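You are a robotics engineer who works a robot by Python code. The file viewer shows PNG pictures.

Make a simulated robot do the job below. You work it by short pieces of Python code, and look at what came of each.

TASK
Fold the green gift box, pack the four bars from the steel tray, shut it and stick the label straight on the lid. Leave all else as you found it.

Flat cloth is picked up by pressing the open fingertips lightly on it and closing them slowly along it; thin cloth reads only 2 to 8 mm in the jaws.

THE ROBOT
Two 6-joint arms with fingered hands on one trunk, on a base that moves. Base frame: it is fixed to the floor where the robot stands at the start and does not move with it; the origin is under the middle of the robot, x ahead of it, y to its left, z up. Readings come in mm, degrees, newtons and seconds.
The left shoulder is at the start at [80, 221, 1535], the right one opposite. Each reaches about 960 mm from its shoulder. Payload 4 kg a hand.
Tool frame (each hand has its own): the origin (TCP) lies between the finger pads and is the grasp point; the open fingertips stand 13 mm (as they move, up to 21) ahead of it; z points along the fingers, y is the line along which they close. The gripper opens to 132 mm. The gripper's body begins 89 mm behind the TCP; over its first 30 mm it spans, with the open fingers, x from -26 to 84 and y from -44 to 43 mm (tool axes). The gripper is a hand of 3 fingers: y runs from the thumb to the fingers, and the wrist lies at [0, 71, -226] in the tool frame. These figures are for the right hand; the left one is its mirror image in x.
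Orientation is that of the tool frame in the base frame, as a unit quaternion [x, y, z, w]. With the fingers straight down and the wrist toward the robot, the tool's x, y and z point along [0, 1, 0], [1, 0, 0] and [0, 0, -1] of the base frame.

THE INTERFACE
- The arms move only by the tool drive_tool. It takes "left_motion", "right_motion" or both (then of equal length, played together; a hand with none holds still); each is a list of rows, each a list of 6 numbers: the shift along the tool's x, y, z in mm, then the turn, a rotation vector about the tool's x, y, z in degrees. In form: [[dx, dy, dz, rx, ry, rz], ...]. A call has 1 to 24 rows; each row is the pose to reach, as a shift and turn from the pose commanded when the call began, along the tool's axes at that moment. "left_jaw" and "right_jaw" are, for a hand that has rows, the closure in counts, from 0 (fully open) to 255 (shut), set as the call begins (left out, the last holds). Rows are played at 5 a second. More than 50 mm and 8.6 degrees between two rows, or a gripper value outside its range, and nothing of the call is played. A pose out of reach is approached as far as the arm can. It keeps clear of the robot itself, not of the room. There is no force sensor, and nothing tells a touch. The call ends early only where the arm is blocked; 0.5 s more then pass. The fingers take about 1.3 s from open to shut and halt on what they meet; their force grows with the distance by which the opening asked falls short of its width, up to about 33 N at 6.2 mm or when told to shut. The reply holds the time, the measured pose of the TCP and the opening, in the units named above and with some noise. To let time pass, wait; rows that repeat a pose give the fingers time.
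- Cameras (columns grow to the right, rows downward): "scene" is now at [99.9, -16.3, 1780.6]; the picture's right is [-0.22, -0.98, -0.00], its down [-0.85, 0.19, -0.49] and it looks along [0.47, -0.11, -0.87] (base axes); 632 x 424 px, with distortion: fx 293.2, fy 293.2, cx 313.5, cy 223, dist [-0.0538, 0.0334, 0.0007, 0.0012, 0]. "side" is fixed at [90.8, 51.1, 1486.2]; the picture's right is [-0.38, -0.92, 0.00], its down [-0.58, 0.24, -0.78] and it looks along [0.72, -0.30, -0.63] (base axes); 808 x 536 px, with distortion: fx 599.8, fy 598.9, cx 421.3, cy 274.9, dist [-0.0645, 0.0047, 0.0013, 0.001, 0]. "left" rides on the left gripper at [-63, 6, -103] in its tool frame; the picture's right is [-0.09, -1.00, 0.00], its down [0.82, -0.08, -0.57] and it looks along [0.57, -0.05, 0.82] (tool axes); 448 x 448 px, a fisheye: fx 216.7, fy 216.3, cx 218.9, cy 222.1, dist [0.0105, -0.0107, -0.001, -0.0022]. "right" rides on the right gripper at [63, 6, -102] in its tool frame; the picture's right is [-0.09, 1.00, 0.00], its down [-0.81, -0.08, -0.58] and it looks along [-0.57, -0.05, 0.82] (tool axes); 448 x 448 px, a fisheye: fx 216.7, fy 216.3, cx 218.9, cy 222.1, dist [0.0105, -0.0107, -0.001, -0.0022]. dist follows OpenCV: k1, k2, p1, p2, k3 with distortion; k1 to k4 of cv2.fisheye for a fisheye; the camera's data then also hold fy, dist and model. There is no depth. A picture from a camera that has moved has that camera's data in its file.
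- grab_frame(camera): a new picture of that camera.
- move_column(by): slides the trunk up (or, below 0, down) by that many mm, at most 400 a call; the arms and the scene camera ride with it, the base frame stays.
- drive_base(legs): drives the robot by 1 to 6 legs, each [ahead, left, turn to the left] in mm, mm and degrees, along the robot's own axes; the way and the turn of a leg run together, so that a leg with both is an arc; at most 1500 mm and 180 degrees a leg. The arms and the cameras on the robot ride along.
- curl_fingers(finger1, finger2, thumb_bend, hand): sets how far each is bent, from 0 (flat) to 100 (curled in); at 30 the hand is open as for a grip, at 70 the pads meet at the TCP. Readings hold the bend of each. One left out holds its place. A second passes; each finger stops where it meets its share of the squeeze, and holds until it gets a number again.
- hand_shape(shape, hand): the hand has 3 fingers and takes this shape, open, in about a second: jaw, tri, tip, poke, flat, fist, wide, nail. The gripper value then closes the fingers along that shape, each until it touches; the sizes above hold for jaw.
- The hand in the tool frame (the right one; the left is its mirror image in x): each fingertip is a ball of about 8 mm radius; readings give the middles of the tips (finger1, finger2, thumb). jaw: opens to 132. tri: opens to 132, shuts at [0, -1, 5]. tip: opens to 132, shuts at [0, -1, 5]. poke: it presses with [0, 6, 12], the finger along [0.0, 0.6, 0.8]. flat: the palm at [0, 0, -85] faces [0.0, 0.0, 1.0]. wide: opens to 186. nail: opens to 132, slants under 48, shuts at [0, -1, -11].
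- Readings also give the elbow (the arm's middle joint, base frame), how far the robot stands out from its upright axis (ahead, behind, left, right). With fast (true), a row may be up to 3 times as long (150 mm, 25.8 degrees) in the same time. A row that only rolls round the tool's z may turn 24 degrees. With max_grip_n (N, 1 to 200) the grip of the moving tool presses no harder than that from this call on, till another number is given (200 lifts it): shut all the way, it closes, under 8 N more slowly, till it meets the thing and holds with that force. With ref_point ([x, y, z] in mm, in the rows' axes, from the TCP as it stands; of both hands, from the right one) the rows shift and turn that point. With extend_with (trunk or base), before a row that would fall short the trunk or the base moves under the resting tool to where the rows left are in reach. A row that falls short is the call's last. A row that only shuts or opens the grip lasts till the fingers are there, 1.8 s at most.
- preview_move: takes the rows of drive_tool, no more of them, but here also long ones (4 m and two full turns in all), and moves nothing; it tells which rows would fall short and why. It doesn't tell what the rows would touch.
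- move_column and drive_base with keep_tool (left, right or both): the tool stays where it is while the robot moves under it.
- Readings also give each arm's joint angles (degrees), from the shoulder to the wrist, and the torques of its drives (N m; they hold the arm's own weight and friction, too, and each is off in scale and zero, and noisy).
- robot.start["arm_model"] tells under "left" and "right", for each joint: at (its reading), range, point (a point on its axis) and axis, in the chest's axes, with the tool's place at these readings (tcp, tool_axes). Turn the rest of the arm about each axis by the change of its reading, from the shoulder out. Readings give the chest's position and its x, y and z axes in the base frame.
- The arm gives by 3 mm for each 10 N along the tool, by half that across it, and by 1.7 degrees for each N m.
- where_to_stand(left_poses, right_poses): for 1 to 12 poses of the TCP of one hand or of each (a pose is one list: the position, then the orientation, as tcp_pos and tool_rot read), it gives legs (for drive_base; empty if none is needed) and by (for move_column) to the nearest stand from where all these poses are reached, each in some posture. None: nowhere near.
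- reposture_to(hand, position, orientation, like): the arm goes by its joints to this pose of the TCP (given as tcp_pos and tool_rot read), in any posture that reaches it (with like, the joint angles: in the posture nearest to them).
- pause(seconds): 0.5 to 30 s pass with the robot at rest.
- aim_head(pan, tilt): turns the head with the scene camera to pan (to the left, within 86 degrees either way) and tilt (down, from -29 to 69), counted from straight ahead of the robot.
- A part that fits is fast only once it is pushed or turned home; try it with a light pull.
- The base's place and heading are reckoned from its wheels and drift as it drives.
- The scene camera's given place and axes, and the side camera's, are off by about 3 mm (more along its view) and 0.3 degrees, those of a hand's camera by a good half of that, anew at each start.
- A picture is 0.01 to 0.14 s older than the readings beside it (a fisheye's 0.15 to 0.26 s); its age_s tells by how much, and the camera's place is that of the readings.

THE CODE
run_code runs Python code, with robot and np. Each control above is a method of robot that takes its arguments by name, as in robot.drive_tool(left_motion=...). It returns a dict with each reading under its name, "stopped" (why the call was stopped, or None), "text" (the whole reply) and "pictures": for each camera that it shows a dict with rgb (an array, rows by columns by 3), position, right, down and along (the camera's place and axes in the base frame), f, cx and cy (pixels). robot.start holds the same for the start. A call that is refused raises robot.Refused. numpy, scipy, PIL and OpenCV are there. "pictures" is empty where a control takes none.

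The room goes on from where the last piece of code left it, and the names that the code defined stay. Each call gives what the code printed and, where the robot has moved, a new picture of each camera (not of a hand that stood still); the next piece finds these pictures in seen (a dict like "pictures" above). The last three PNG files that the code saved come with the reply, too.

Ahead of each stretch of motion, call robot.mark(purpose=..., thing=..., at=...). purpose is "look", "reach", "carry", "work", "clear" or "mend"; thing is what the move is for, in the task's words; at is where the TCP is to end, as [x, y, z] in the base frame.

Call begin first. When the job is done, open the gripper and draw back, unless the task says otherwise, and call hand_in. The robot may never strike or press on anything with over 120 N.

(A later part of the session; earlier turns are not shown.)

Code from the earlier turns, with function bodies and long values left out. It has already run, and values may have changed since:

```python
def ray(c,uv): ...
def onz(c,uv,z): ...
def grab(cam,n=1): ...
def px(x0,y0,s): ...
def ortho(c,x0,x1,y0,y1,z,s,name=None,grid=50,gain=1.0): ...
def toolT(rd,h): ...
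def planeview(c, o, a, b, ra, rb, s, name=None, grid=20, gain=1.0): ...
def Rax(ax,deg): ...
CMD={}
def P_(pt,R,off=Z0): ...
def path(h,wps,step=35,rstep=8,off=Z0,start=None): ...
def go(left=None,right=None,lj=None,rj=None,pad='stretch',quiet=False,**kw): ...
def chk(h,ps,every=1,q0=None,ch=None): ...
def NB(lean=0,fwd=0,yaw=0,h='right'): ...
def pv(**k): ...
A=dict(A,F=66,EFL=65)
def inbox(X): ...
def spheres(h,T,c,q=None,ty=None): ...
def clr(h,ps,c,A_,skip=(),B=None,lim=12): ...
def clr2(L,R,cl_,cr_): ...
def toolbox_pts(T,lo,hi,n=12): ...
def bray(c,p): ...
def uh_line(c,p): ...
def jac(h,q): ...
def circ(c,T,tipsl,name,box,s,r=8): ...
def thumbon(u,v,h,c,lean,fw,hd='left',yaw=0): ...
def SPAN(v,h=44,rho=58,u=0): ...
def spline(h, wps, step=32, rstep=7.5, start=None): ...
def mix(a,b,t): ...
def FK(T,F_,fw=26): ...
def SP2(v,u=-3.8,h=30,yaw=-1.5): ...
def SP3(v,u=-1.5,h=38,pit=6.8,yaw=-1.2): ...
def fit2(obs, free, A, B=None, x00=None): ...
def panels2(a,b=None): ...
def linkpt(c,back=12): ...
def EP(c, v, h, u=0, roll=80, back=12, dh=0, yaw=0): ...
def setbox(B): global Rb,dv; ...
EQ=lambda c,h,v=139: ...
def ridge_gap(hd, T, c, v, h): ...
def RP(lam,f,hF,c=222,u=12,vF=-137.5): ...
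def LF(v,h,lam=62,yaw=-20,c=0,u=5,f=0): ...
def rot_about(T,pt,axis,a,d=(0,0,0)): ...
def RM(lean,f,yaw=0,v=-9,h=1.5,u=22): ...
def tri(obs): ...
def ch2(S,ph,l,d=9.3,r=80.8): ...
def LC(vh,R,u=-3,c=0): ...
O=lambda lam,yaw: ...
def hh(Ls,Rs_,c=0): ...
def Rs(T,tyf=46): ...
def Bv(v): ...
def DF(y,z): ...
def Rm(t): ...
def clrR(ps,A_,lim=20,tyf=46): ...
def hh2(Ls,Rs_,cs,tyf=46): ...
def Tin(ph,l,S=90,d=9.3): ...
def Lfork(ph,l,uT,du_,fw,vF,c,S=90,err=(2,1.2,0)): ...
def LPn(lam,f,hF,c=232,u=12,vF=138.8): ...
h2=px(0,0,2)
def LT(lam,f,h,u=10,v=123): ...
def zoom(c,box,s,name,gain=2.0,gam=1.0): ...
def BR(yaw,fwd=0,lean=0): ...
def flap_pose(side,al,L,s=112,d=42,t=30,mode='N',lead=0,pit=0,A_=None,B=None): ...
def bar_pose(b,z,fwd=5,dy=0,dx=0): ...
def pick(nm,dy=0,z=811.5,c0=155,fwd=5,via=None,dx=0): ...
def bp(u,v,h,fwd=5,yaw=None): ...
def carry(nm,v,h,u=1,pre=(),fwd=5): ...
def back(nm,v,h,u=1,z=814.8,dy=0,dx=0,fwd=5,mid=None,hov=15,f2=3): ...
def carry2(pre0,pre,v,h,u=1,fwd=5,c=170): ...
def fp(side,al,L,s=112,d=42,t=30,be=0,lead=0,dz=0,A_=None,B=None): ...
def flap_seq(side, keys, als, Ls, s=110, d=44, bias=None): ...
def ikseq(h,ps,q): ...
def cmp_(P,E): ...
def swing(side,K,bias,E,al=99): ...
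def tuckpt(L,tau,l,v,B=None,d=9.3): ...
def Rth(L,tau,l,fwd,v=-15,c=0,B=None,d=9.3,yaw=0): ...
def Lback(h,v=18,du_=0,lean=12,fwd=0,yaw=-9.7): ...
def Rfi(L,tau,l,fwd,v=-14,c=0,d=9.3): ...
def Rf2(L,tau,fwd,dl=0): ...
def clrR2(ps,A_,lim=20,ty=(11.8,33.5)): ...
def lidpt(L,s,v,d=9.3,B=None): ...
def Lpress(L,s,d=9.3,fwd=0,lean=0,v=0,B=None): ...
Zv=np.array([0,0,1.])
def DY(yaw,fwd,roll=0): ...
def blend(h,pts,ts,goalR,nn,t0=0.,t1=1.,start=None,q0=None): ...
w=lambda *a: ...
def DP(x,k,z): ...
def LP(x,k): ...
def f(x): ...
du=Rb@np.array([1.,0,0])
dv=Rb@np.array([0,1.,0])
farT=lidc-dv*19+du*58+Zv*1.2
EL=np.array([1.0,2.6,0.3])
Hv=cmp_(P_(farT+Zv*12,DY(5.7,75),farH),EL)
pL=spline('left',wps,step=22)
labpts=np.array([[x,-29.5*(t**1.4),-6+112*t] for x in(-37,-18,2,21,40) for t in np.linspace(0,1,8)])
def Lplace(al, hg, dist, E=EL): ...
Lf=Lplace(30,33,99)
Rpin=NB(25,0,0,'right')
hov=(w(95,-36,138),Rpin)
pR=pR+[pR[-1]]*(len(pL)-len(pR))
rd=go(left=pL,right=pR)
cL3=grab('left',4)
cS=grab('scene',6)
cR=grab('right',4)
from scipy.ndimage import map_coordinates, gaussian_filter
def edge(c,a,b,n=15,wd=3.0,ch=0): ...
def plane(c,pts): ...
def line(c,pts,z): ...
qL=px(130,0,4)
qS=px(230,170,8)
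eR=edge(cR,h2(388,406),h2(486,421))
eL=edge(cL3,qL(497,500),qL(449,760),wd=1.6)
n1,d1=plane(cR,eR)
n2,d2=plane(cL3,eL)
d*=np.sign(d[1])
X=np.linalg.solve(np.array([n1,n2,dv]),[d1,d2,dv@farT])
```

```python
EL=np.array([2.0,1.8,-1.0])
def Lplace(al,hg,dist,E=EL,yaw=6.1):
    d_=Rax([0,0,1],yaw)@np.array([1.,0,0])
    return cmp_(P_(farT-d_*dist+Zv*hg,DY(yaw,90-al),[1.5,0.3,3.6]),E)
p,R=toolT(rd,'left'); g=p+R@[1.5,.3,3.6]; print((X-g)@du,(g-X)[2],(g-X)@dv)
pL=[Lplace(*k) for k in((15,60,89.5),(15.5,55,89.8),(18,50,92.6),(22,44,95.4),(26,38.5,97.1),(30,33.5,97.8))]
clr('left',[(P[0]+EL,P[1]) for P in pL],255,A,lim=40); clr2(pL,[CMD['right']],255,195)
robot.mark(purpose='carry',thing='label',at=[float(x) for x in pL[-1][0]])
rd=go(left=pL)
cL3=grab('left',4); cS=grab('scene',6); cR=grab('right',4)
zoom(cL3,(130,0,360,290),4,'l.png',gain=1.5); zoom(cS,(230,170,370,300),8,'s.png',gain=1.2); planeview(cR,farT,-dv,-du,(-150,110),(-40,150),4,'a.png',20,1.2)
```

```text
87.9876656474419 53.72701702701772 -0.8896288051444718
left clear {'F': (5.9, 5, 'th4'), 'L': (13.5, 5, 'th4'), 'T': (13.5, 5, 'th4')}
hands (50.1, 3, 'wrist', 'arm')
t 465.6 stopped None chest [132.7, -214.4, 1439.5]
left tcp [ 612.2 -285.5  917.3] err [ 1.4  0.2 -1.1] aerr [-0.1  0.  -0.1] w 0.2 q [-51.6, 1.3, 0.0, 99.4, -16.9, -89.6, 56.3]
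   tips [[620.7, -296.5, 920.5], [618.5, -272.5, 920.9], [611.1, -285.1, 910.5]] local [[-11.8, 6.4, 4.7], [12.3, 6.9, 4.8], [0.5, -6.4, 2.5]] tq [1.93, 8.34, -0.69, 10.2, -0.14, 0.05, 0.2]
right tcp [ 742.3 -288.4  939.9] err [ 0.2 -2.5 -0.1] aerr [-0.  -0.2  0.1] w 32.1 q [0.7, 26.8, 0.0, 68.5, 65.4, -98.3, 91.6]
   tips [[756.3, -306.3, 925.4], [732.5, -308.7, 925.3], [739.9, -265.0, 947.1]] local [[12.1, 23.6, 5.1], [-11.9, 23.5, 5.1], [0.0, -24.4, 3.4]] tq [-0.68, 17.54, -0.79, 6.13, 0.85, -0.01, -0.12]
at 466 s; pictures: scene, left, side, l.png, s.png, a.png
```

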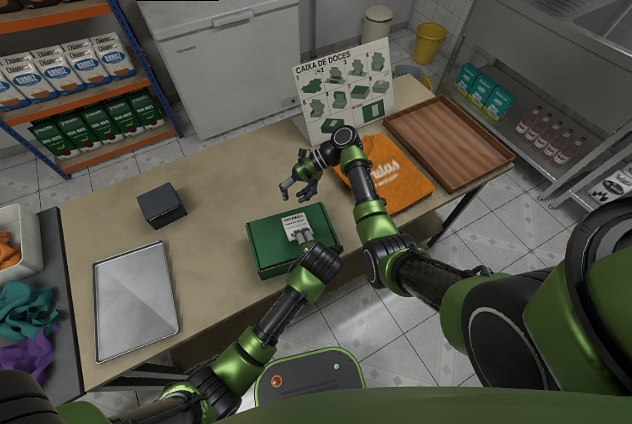

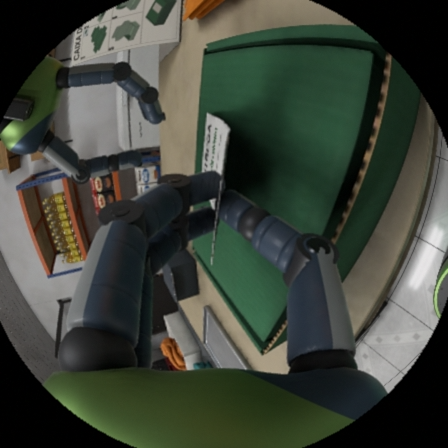

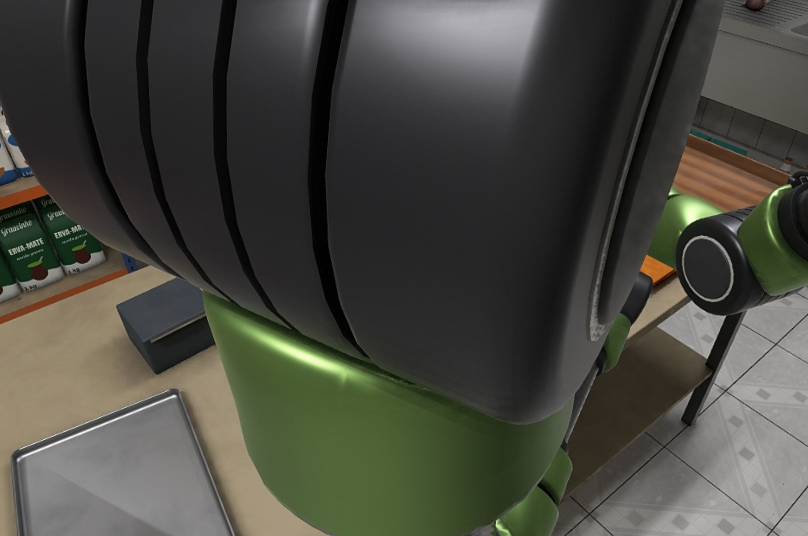

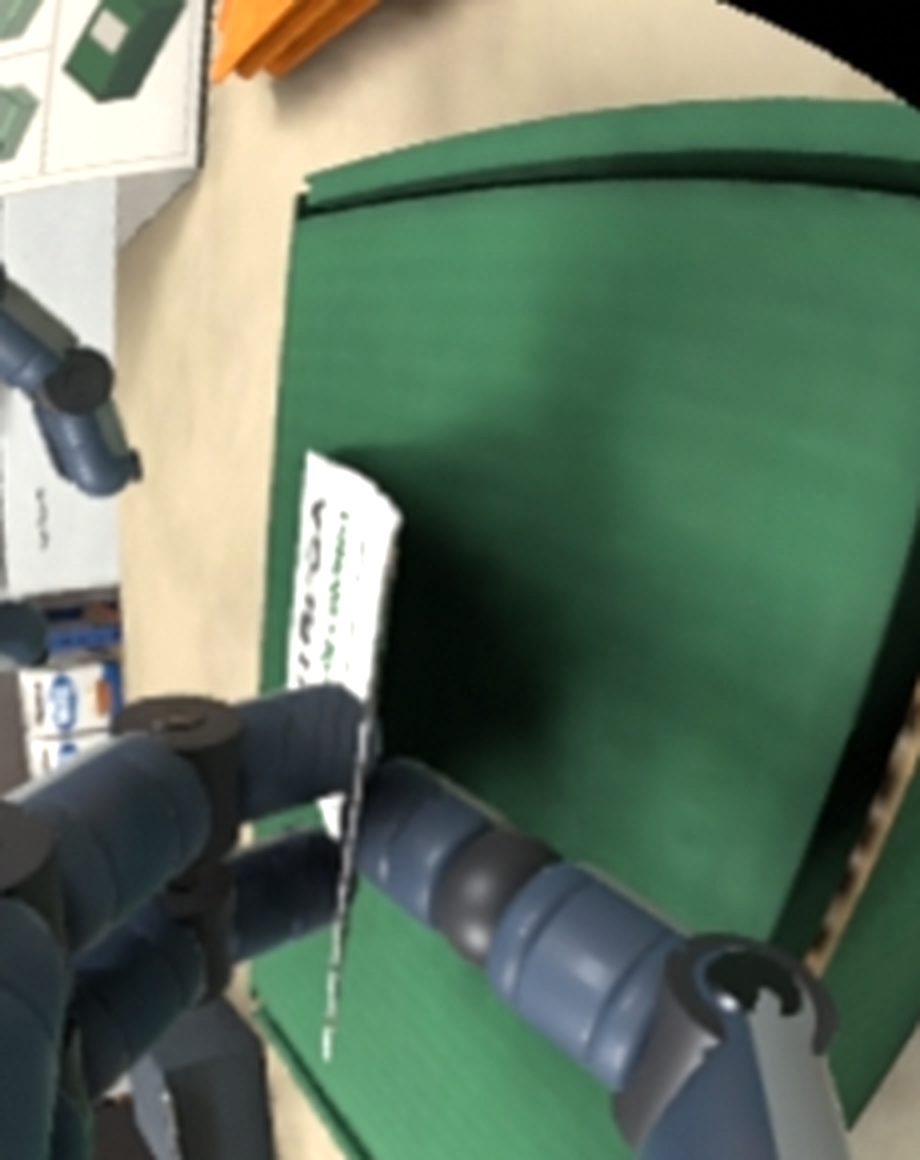

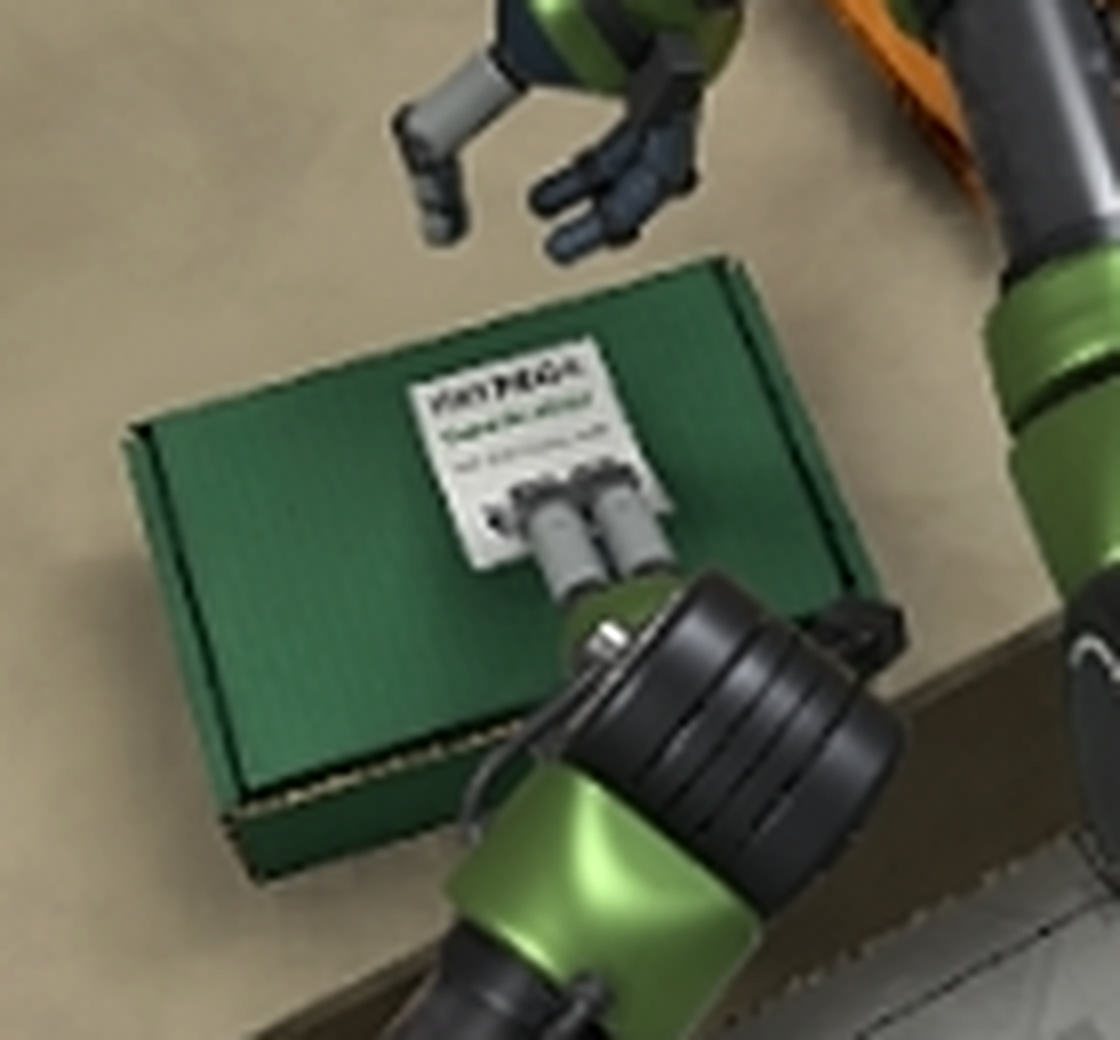

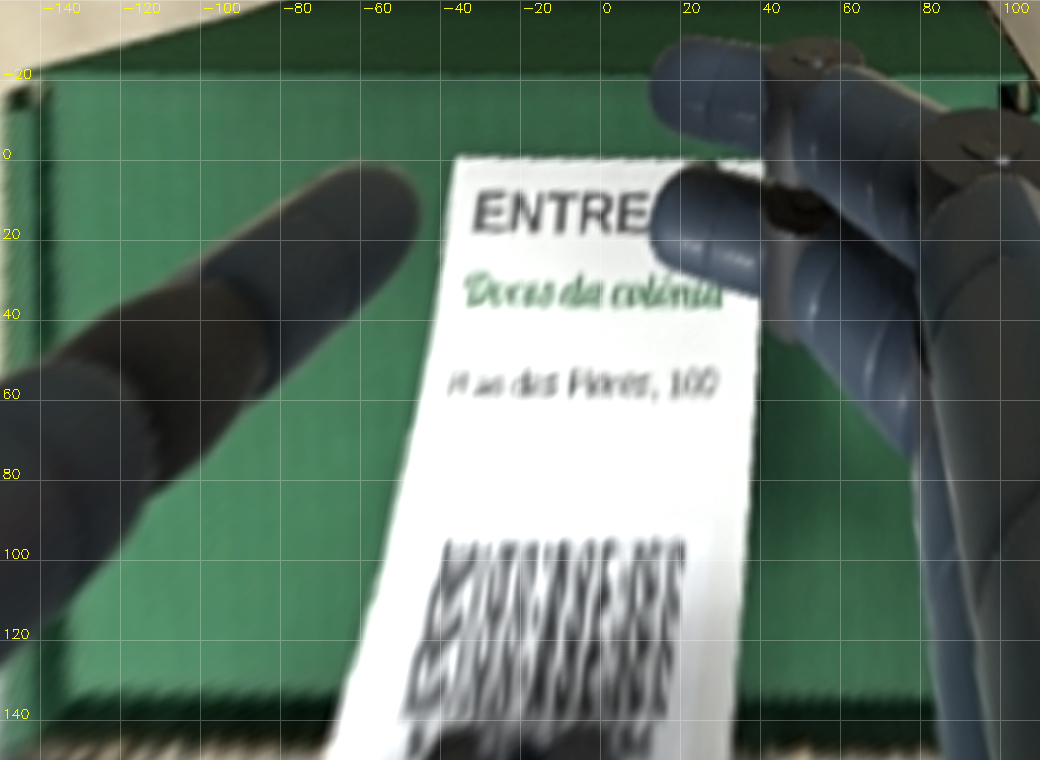

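```python
ER=np.array([0.2,-2.5,-0.1])
labc=farT-dv*2.5+du*0.5
def Rp_(l,dz,v=0): # finger pair centred l from the far edge, dz over touching
    zl=882.0-3.6*(l+21)/159+0.5
    X=labc-du*l+dv*v; X[2]=zl+8+dz
    return cmp_(P_(X,Rpin,[0,8,5]),ER)
pR=spline('right',[Rp_(8,22),Rp_(19,9),Rp_(20,3)],step=13)+[Rp_(20,0.5),Rp_(20,-1.5),Rp_(20,-2.5)]
print(len(pR)); clr2([CMD['left']],pR,255,255); chk('right',pR)
robot.mark(purpose='work',thing='label',at=[float(x) for x in pR[-1][0]])
rd=go(right=pR,rj=255,max_grip_n=15)
cL3=grab('left',4); cS=grab('scene',6); cR=grab('right',4)
zoom(cL3,(130,0,360,290),4,'l.png',gain=1.5); zoom(cS,(230,170,370,300),8,'s.png',gain=1.2); planeview(cR,farT,-dv,-du,(-150,110),(-40,150),4,'a.png',20,1.2)
```

```text
8
hands (36.3, 2, 'wrist', 'arm')
right 8 rows; worst 0.0 qmin [ -1.2  19.2   0.   69.9  65.1 -97.5  89.3] qmax [ -0.2  25.3   0.   74.3  65.4 -95.1  92.6] end [ -1.1  19.2   0.   72.3  65.1 -95.1  89.3]
t 467.7 stopped None chest [132.2, -214.3, 1439.5]
left tcp [ 612.3 -285.8  916.8] err [ 1.5 -0.1 -1.6] aerr [-0.1  0.  -0.1] w 0.2 q [-51.5, 1.4, 0.0, 99.3, -16.8, -89.6, 56.3]
   tips [[621.7, -296.8, 921.2], [618.6, -272.8, 920.4], [611.2, -285.4, 910.0]] local [[-11.9, 7.9, 4.9], [12.3, 6.9, 4.8], [0.5, -6.4, 2.5]] tq [0.82, 7.9, -0.6, 10.12, -0.24, 0.03, 0.26]
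right tcp [ 693.5 -271.4  896.2] err [ 0.3 -2.9  1.1] aerr [-0.  -0.2  0.1] w 0.0 q [-1.1, 18.6, 0.0, 73.5, 65.0, -95.3, 89.5]
   tips [[705.2, -273.1, 889.8], [681.8, -274.4, 890.1], [693.2, -268.4, 895.4]] local [[11.4, 5.3, 4.6], [-12.0, 4.2, 4.7], [0.0, -2.4, 2.0]] tq [-1.07, 15.32, -0.64, 5.67, 0.87, 0.03, -0.14]
at 468 s; pictures: scene, right, side, l.png, s.png, a.png
```

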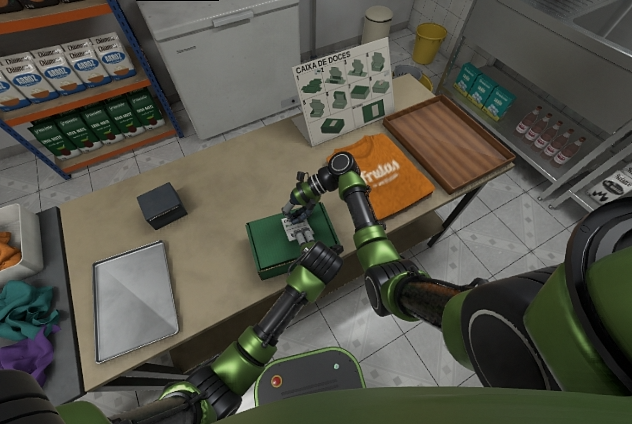

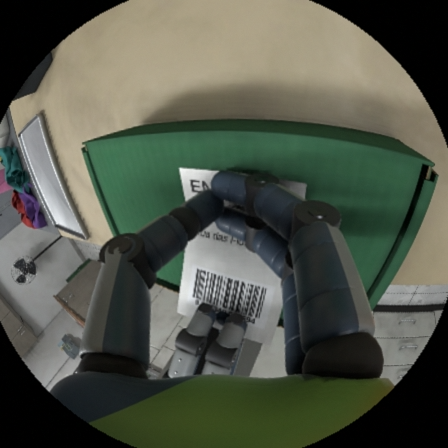

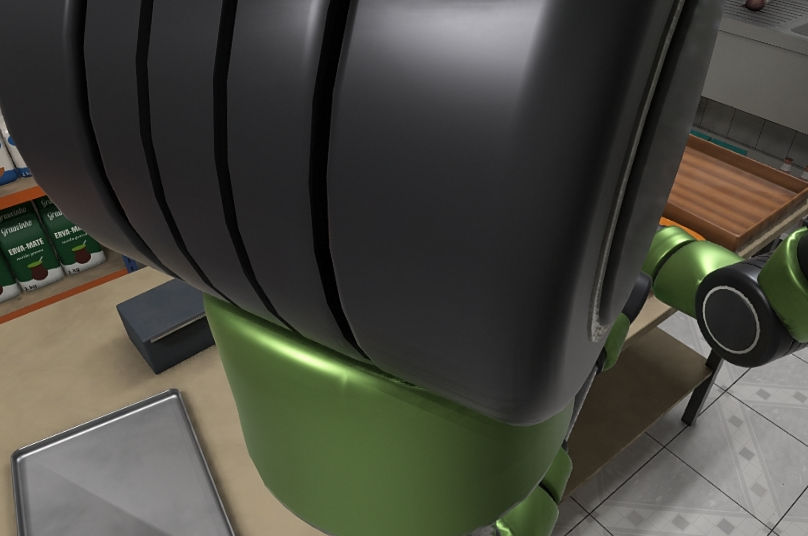

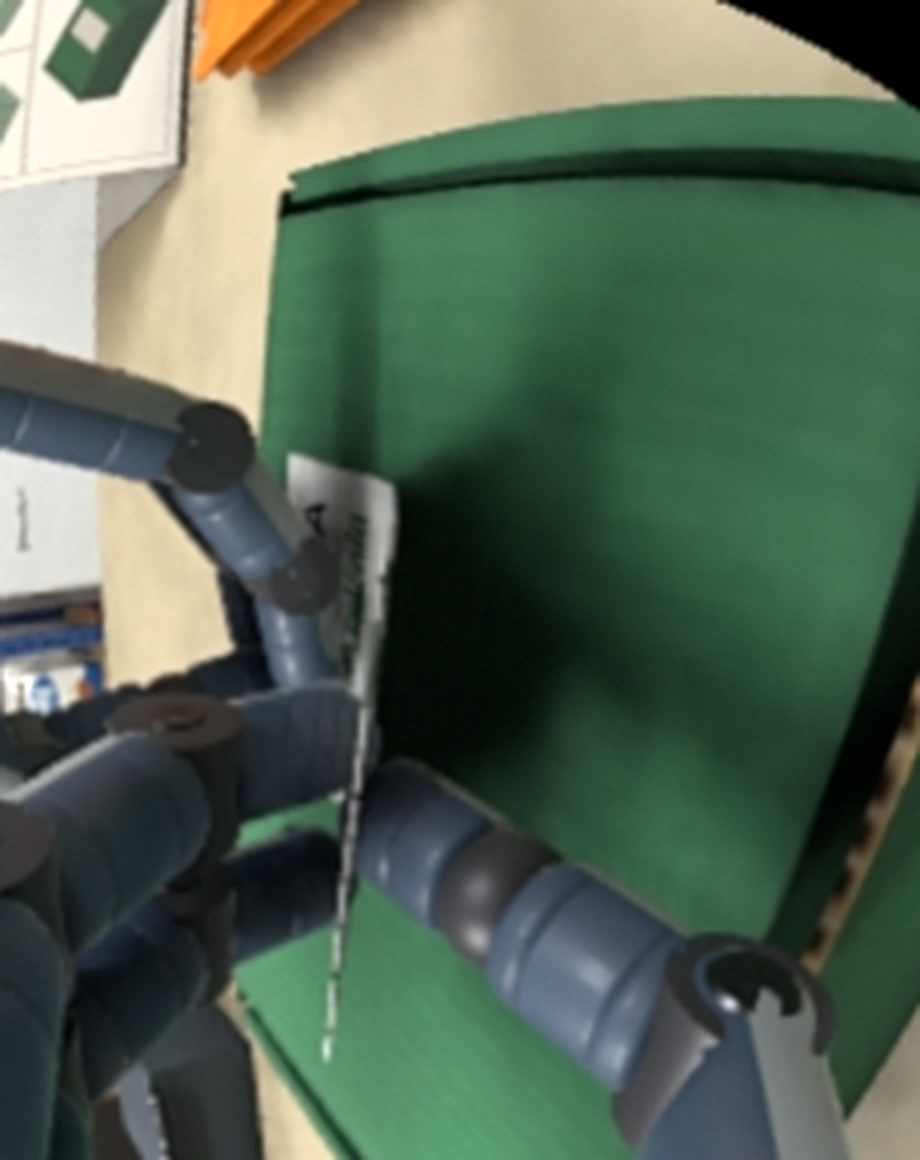

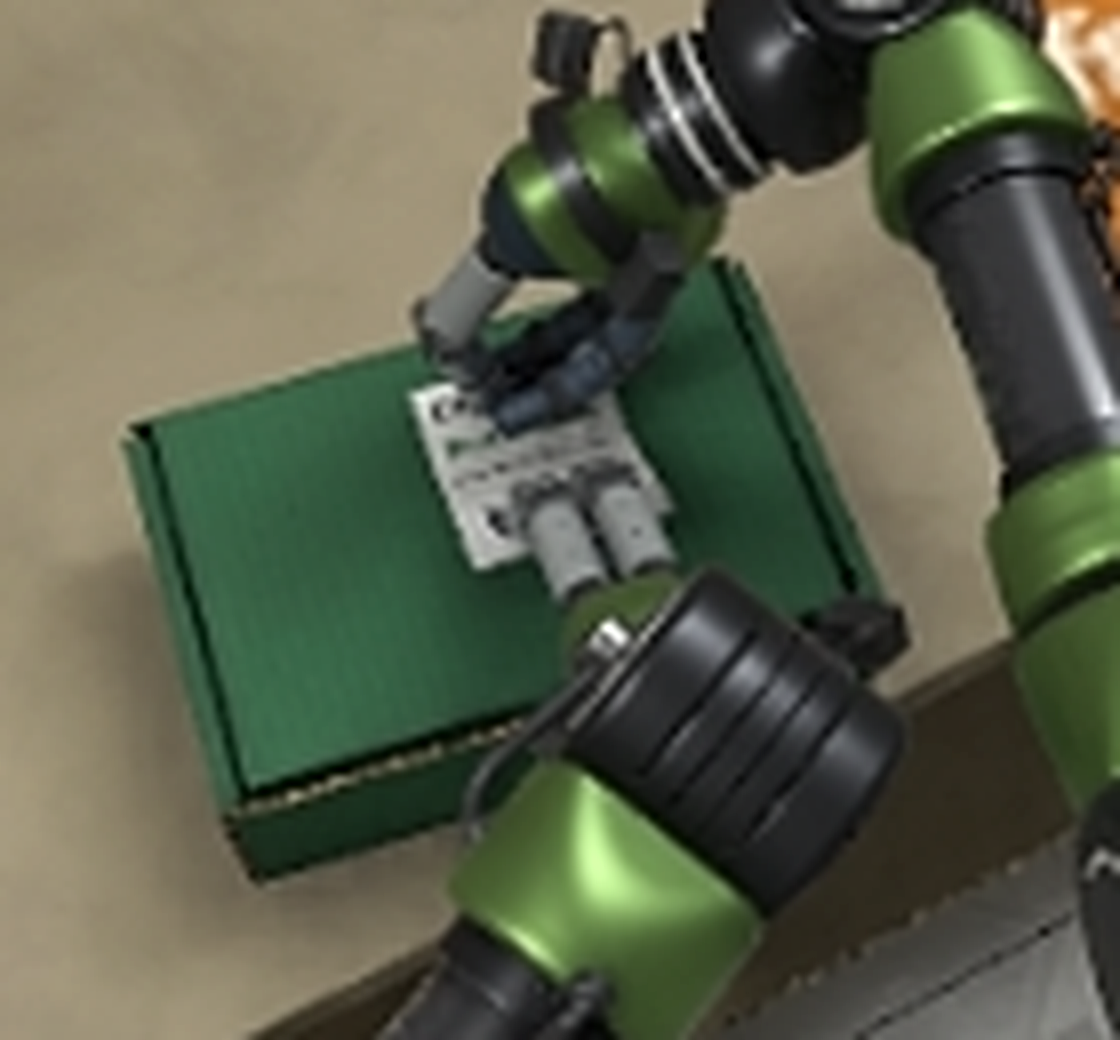

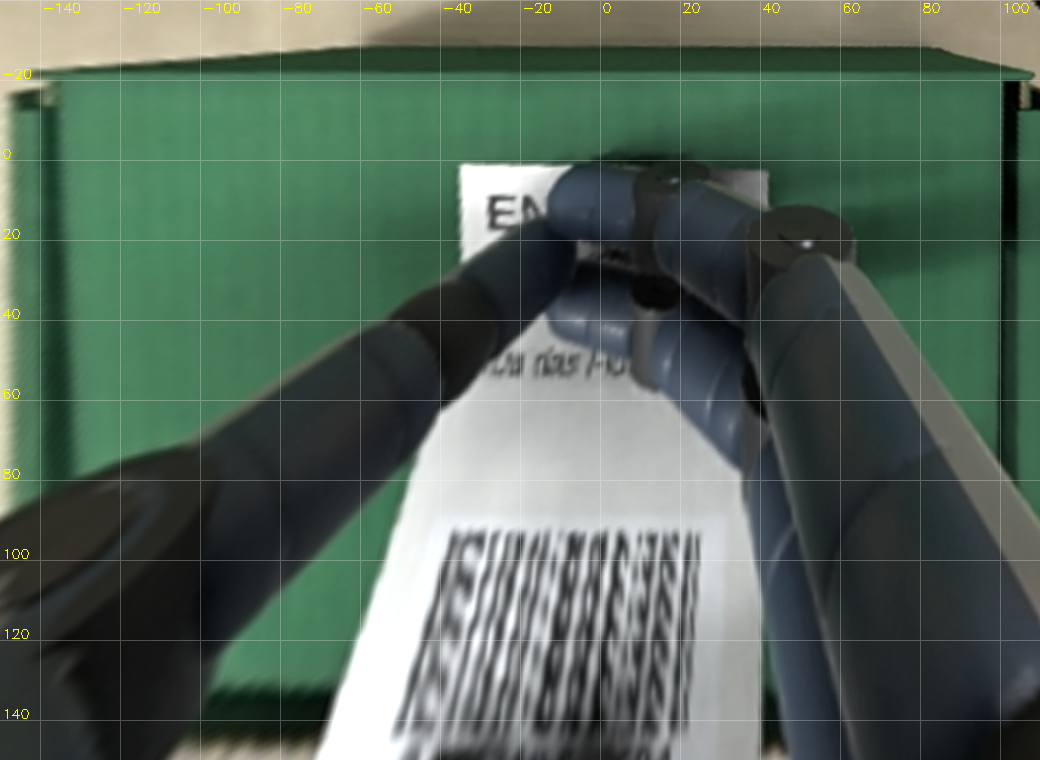

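```python
EL=np.array([1.5,0.5,-1.3]); p0,R0=CMD['left']
stop=cmp_(P_(w(-94,-26,64),R0,[0,13.2,5]),EL); print(inbox(p0),inbox(stop[0]))
wps=[(p0-du*22+Zv*0,R0),(p0-du*52-Zv*3,R0),(stop[0]-du*7+Zv*26,R0),stop]
pL=[(p0,R0),(p0-du*3,R0)]+spline('left',wps,step=15,start=(p0-du*3,R0)); print(len(pL))
clr('left',[(P[0]+EL,P[1]) for P in pL[:2]],235,A,lim=20); clr('left',[(P[0]+EL,P[1]) for P in pL[2:]],235,A,lim=20); chk('left',pL)
pR=[Rp_(20,-3.8)]*len(pL); clr2(pL,pR,235,255); clr2([stop],[Rp_(97,-3)],235,255); chk('right',[Rp_(97,-3)]); pv(left=pL,right=pR)
```

```text
[[-35.7 -22.7 116.4]] [[-106.5  -26.4   56.4]]
9
left clear {'F': (2.6, 0, 'th4'), 'L': (10.9, 0, 'th3'), 'T': (10.9, 0, 'th3')}
left clear {'F': (1.7, 6, 'f20'), 'L': (14.9, 0, 'th1'), 'T': (14.3, 6, 'f20')}
left 9 rows; worst 0.0 qmin [-62.3  -3.1   0.   93.6 -18.6 -91.8  56.5] qmax [-51.7   2.    0.  102.5 -16.8 -83.7  68.7] end [-61.4  -2.5   0.   93.6 -18.5 -83.7  68.7]
hands (31.3, 6, 'wrist', 'arm')
hands (37.3, 0, 'wrist', 'arm')
right 1 rows; worst 0.0 qmin [ -0.2   6.8   0.   88.7  65.5 -97.6  92.6] qmax [ -0.2   6.8   0.   88.7  65.5 -97.6  92.6] end [ -0.2   6.8   0.   88.7  65.5 -97.6  92.6]
every row is in reach
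at 468 s; pictures: scene, side
```

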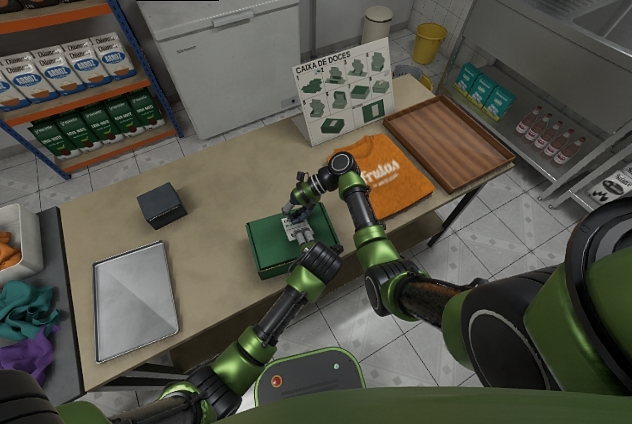

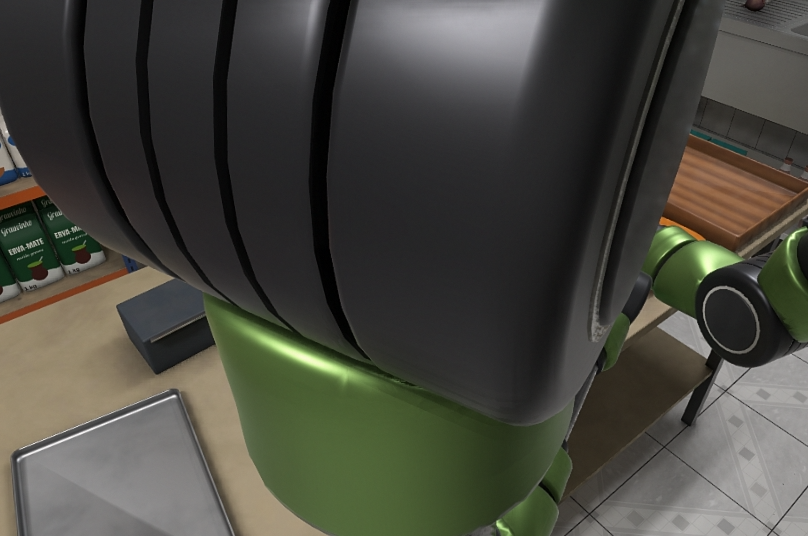

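```python
robot.mark(purpose='clear',thing='label',at=[float(x) for x in pL[4][0]])
rd=go(left=[(p0+Zv*1,R0)]*3,right=[Rp_(20,-3.8)]*3,lj=232)
rd=go(left=pL[1:5])
cL3=grab('left',3); cS=grab('scene',4); cR=grab('right',3)
zoom(cL3,(130,0,360,290),4,'l.png',gain=1.5); zoom(cS,(230,170,370,300),8,'s.png',gain=1.2); planeview(cR,farT,-dv,-du,(-150,110),(-40,150),4,'a.png',20,1.2)
```

```text
t 469.0 stopped None chest [132.1, -214.3, 1439.6]
left tcp [ 612.4 -285.3  918.8] err [ 1.6  0.4 -0.6] aerr [-0.1  0.  -0.2] w 16.6 q [-51.5, 1.4, 0.0, 99.6, -16.8, -89.9, 56.1]
   tips [[624.4, -296.3, 928.1], [621.3, -272.4, 927.9], [607.0, -286.0, 901.4]] local [[-12.2, 13.5, 4.7], [11.9, 13.0, 4.2], [-0.1, -17.8, 4.0]] tq [1.06, 8.67, -0.73, 10.0, -0.14, 0.06, 0.23]
right tcp [ 694.1 -271.3  894.3] err [ 0.9 -2.8  0.5] aerr [ 0.1 -0.3 -0. ] w 0.0 q [-1.1, 18.7, 0.0, 73.2, 65.0, -95.2, 89.2]
   tips [[706.5, -271.2, 888.2], [681.5, -273.5, 890.0], [693.1, -269.1, 893.1]] local [[12.3, 3.6, 5.1], [-12.8, 2.6, 3.4], [-0.8, -1.6, 2.1]] tq [-0.73, 15.08, -0.4, 5.34, 0.6, -0.09, -0.11]
t 470.3 stopped None chest [132.1, -214.2, 1439.5]
left tcp [ 560.3 -288.6  915.6] err [1.9 2.3 0.3] aerr [-0.1 -0.2 -0.1] w 11.6 q [-58.4, -2.7, 0.0, 103.5, -18.1, -91.6, 62.7]
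   tips [[572.3, -299.6, 925.0], [569.1, -275.7, 924.8], [556.4, -289.5, 900.8]] local [[-12.2, 13.5, 4.7], [11.9, 13.0, 4.2], [-0.5, -14.8, 3.9]] tq [0.24, 6.52, -0.61, 10.27, -0.07, 0.0, 0.32]
right tcp [ 693.3 -270.5  894.2] err [ 0.1 -2.   0.4] aerr [-0.  -0.2  0.1] w 0.0 q [-1.1, 18.7, 0.0, 73.2, 65.0, -95.2, 89.3]
   tips [[705.7, -270.4, 888.1], [680.7, -272.7, 890.0], [692.3, -268.3, 893.0]] local [[12.3, 3.6, 5.1], [-12.8, 2.6, 3.4], [-0.8, -1.6, 2.1]] tq [-1.08, 15.53, -0.62, 6.08, 0.78, 0.08, -0.08]
at 470 s; pictures: scene, left, side, l.png, s.png, a.png
```

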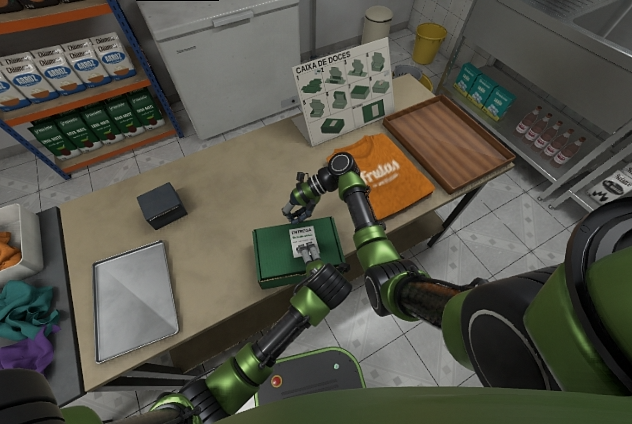

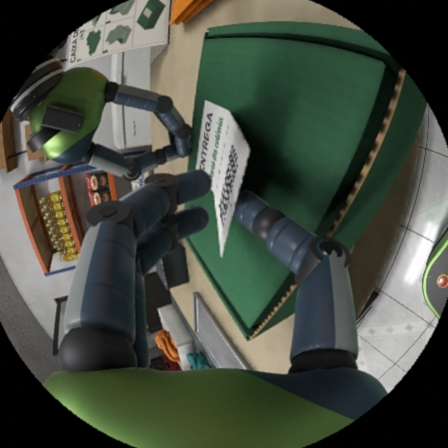

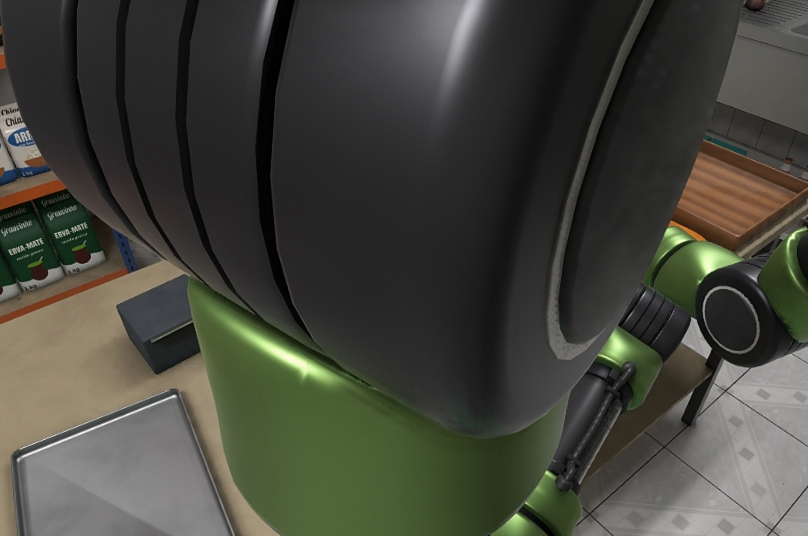

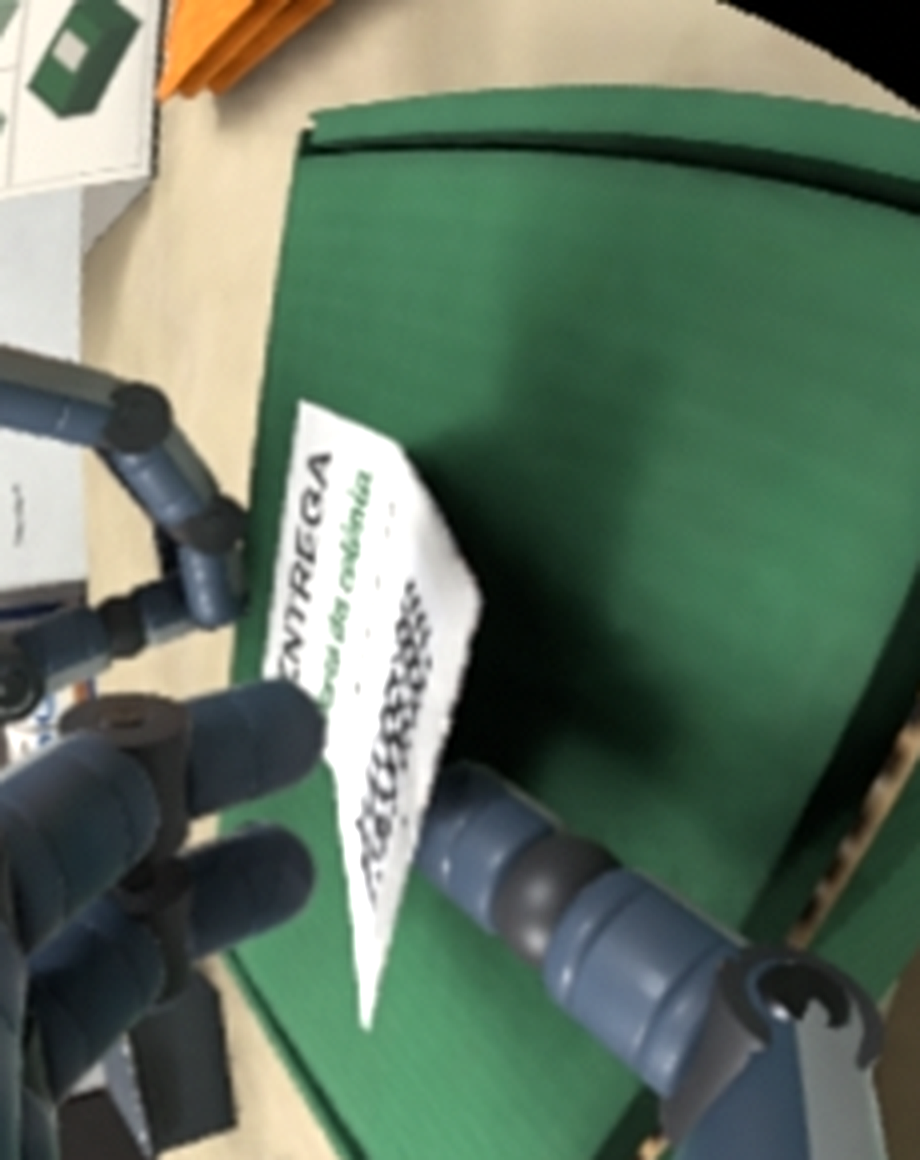

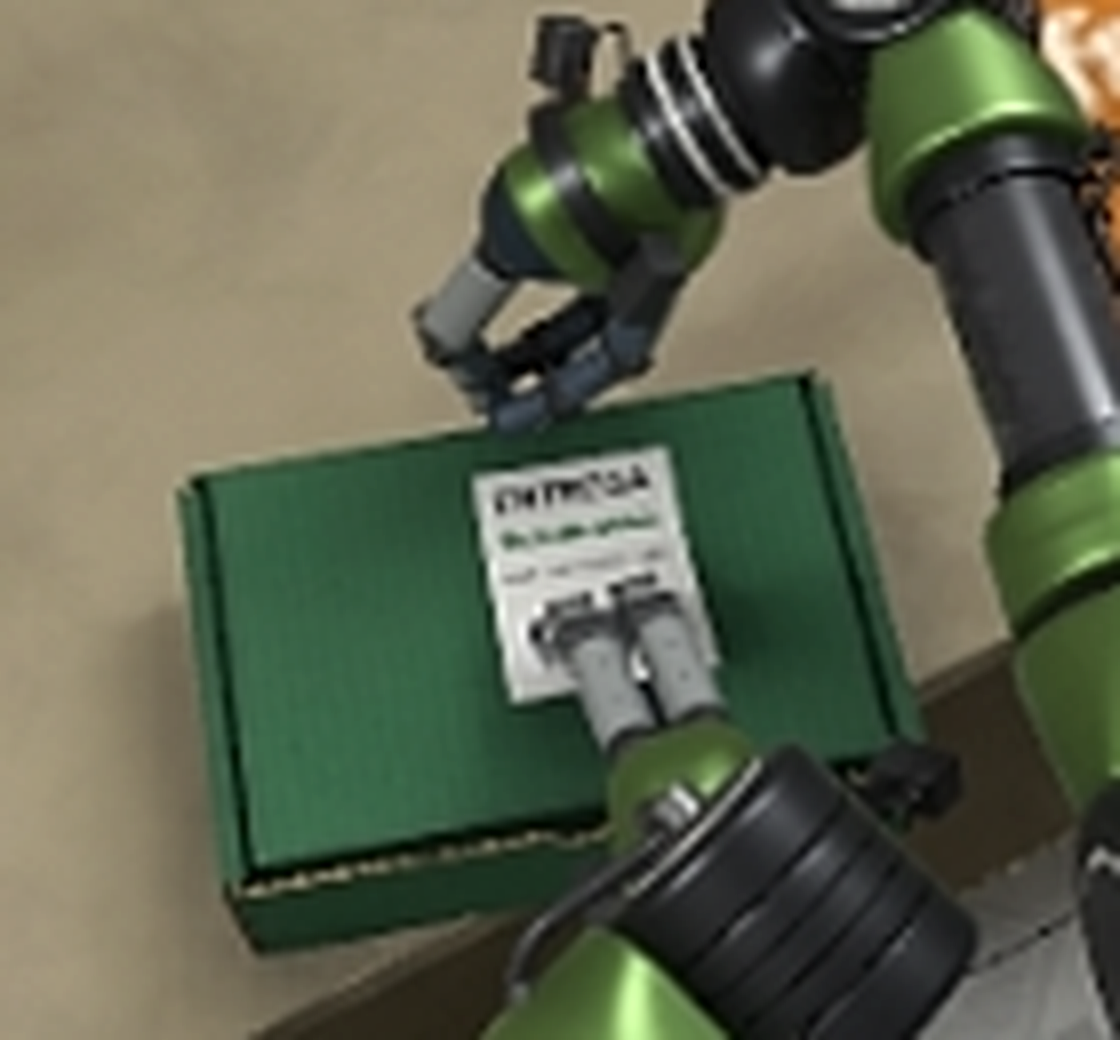

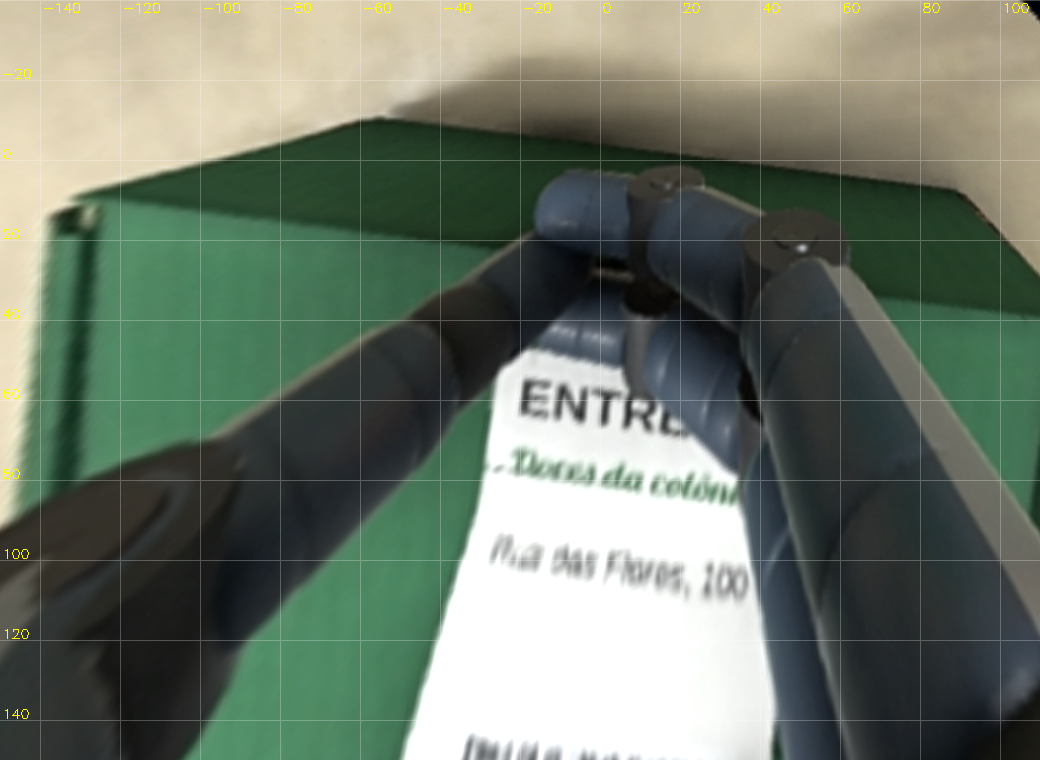

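```python
cR=grab('right',4); cS=grab('scene',6); cL3=grab('left',4)
ortho(cR,500,760,-430,-110,882,3.5,'a.png',20,1.3)
ortho(cS,440,760,-480,-100,801,3,'b.png',20,1.3)
ortho(cL3,480,740,-430,-110,881.5,3.5,'c.png',20,1.4)
```

```text
at 470 s; pictures: a.png, b.png, c.png
```

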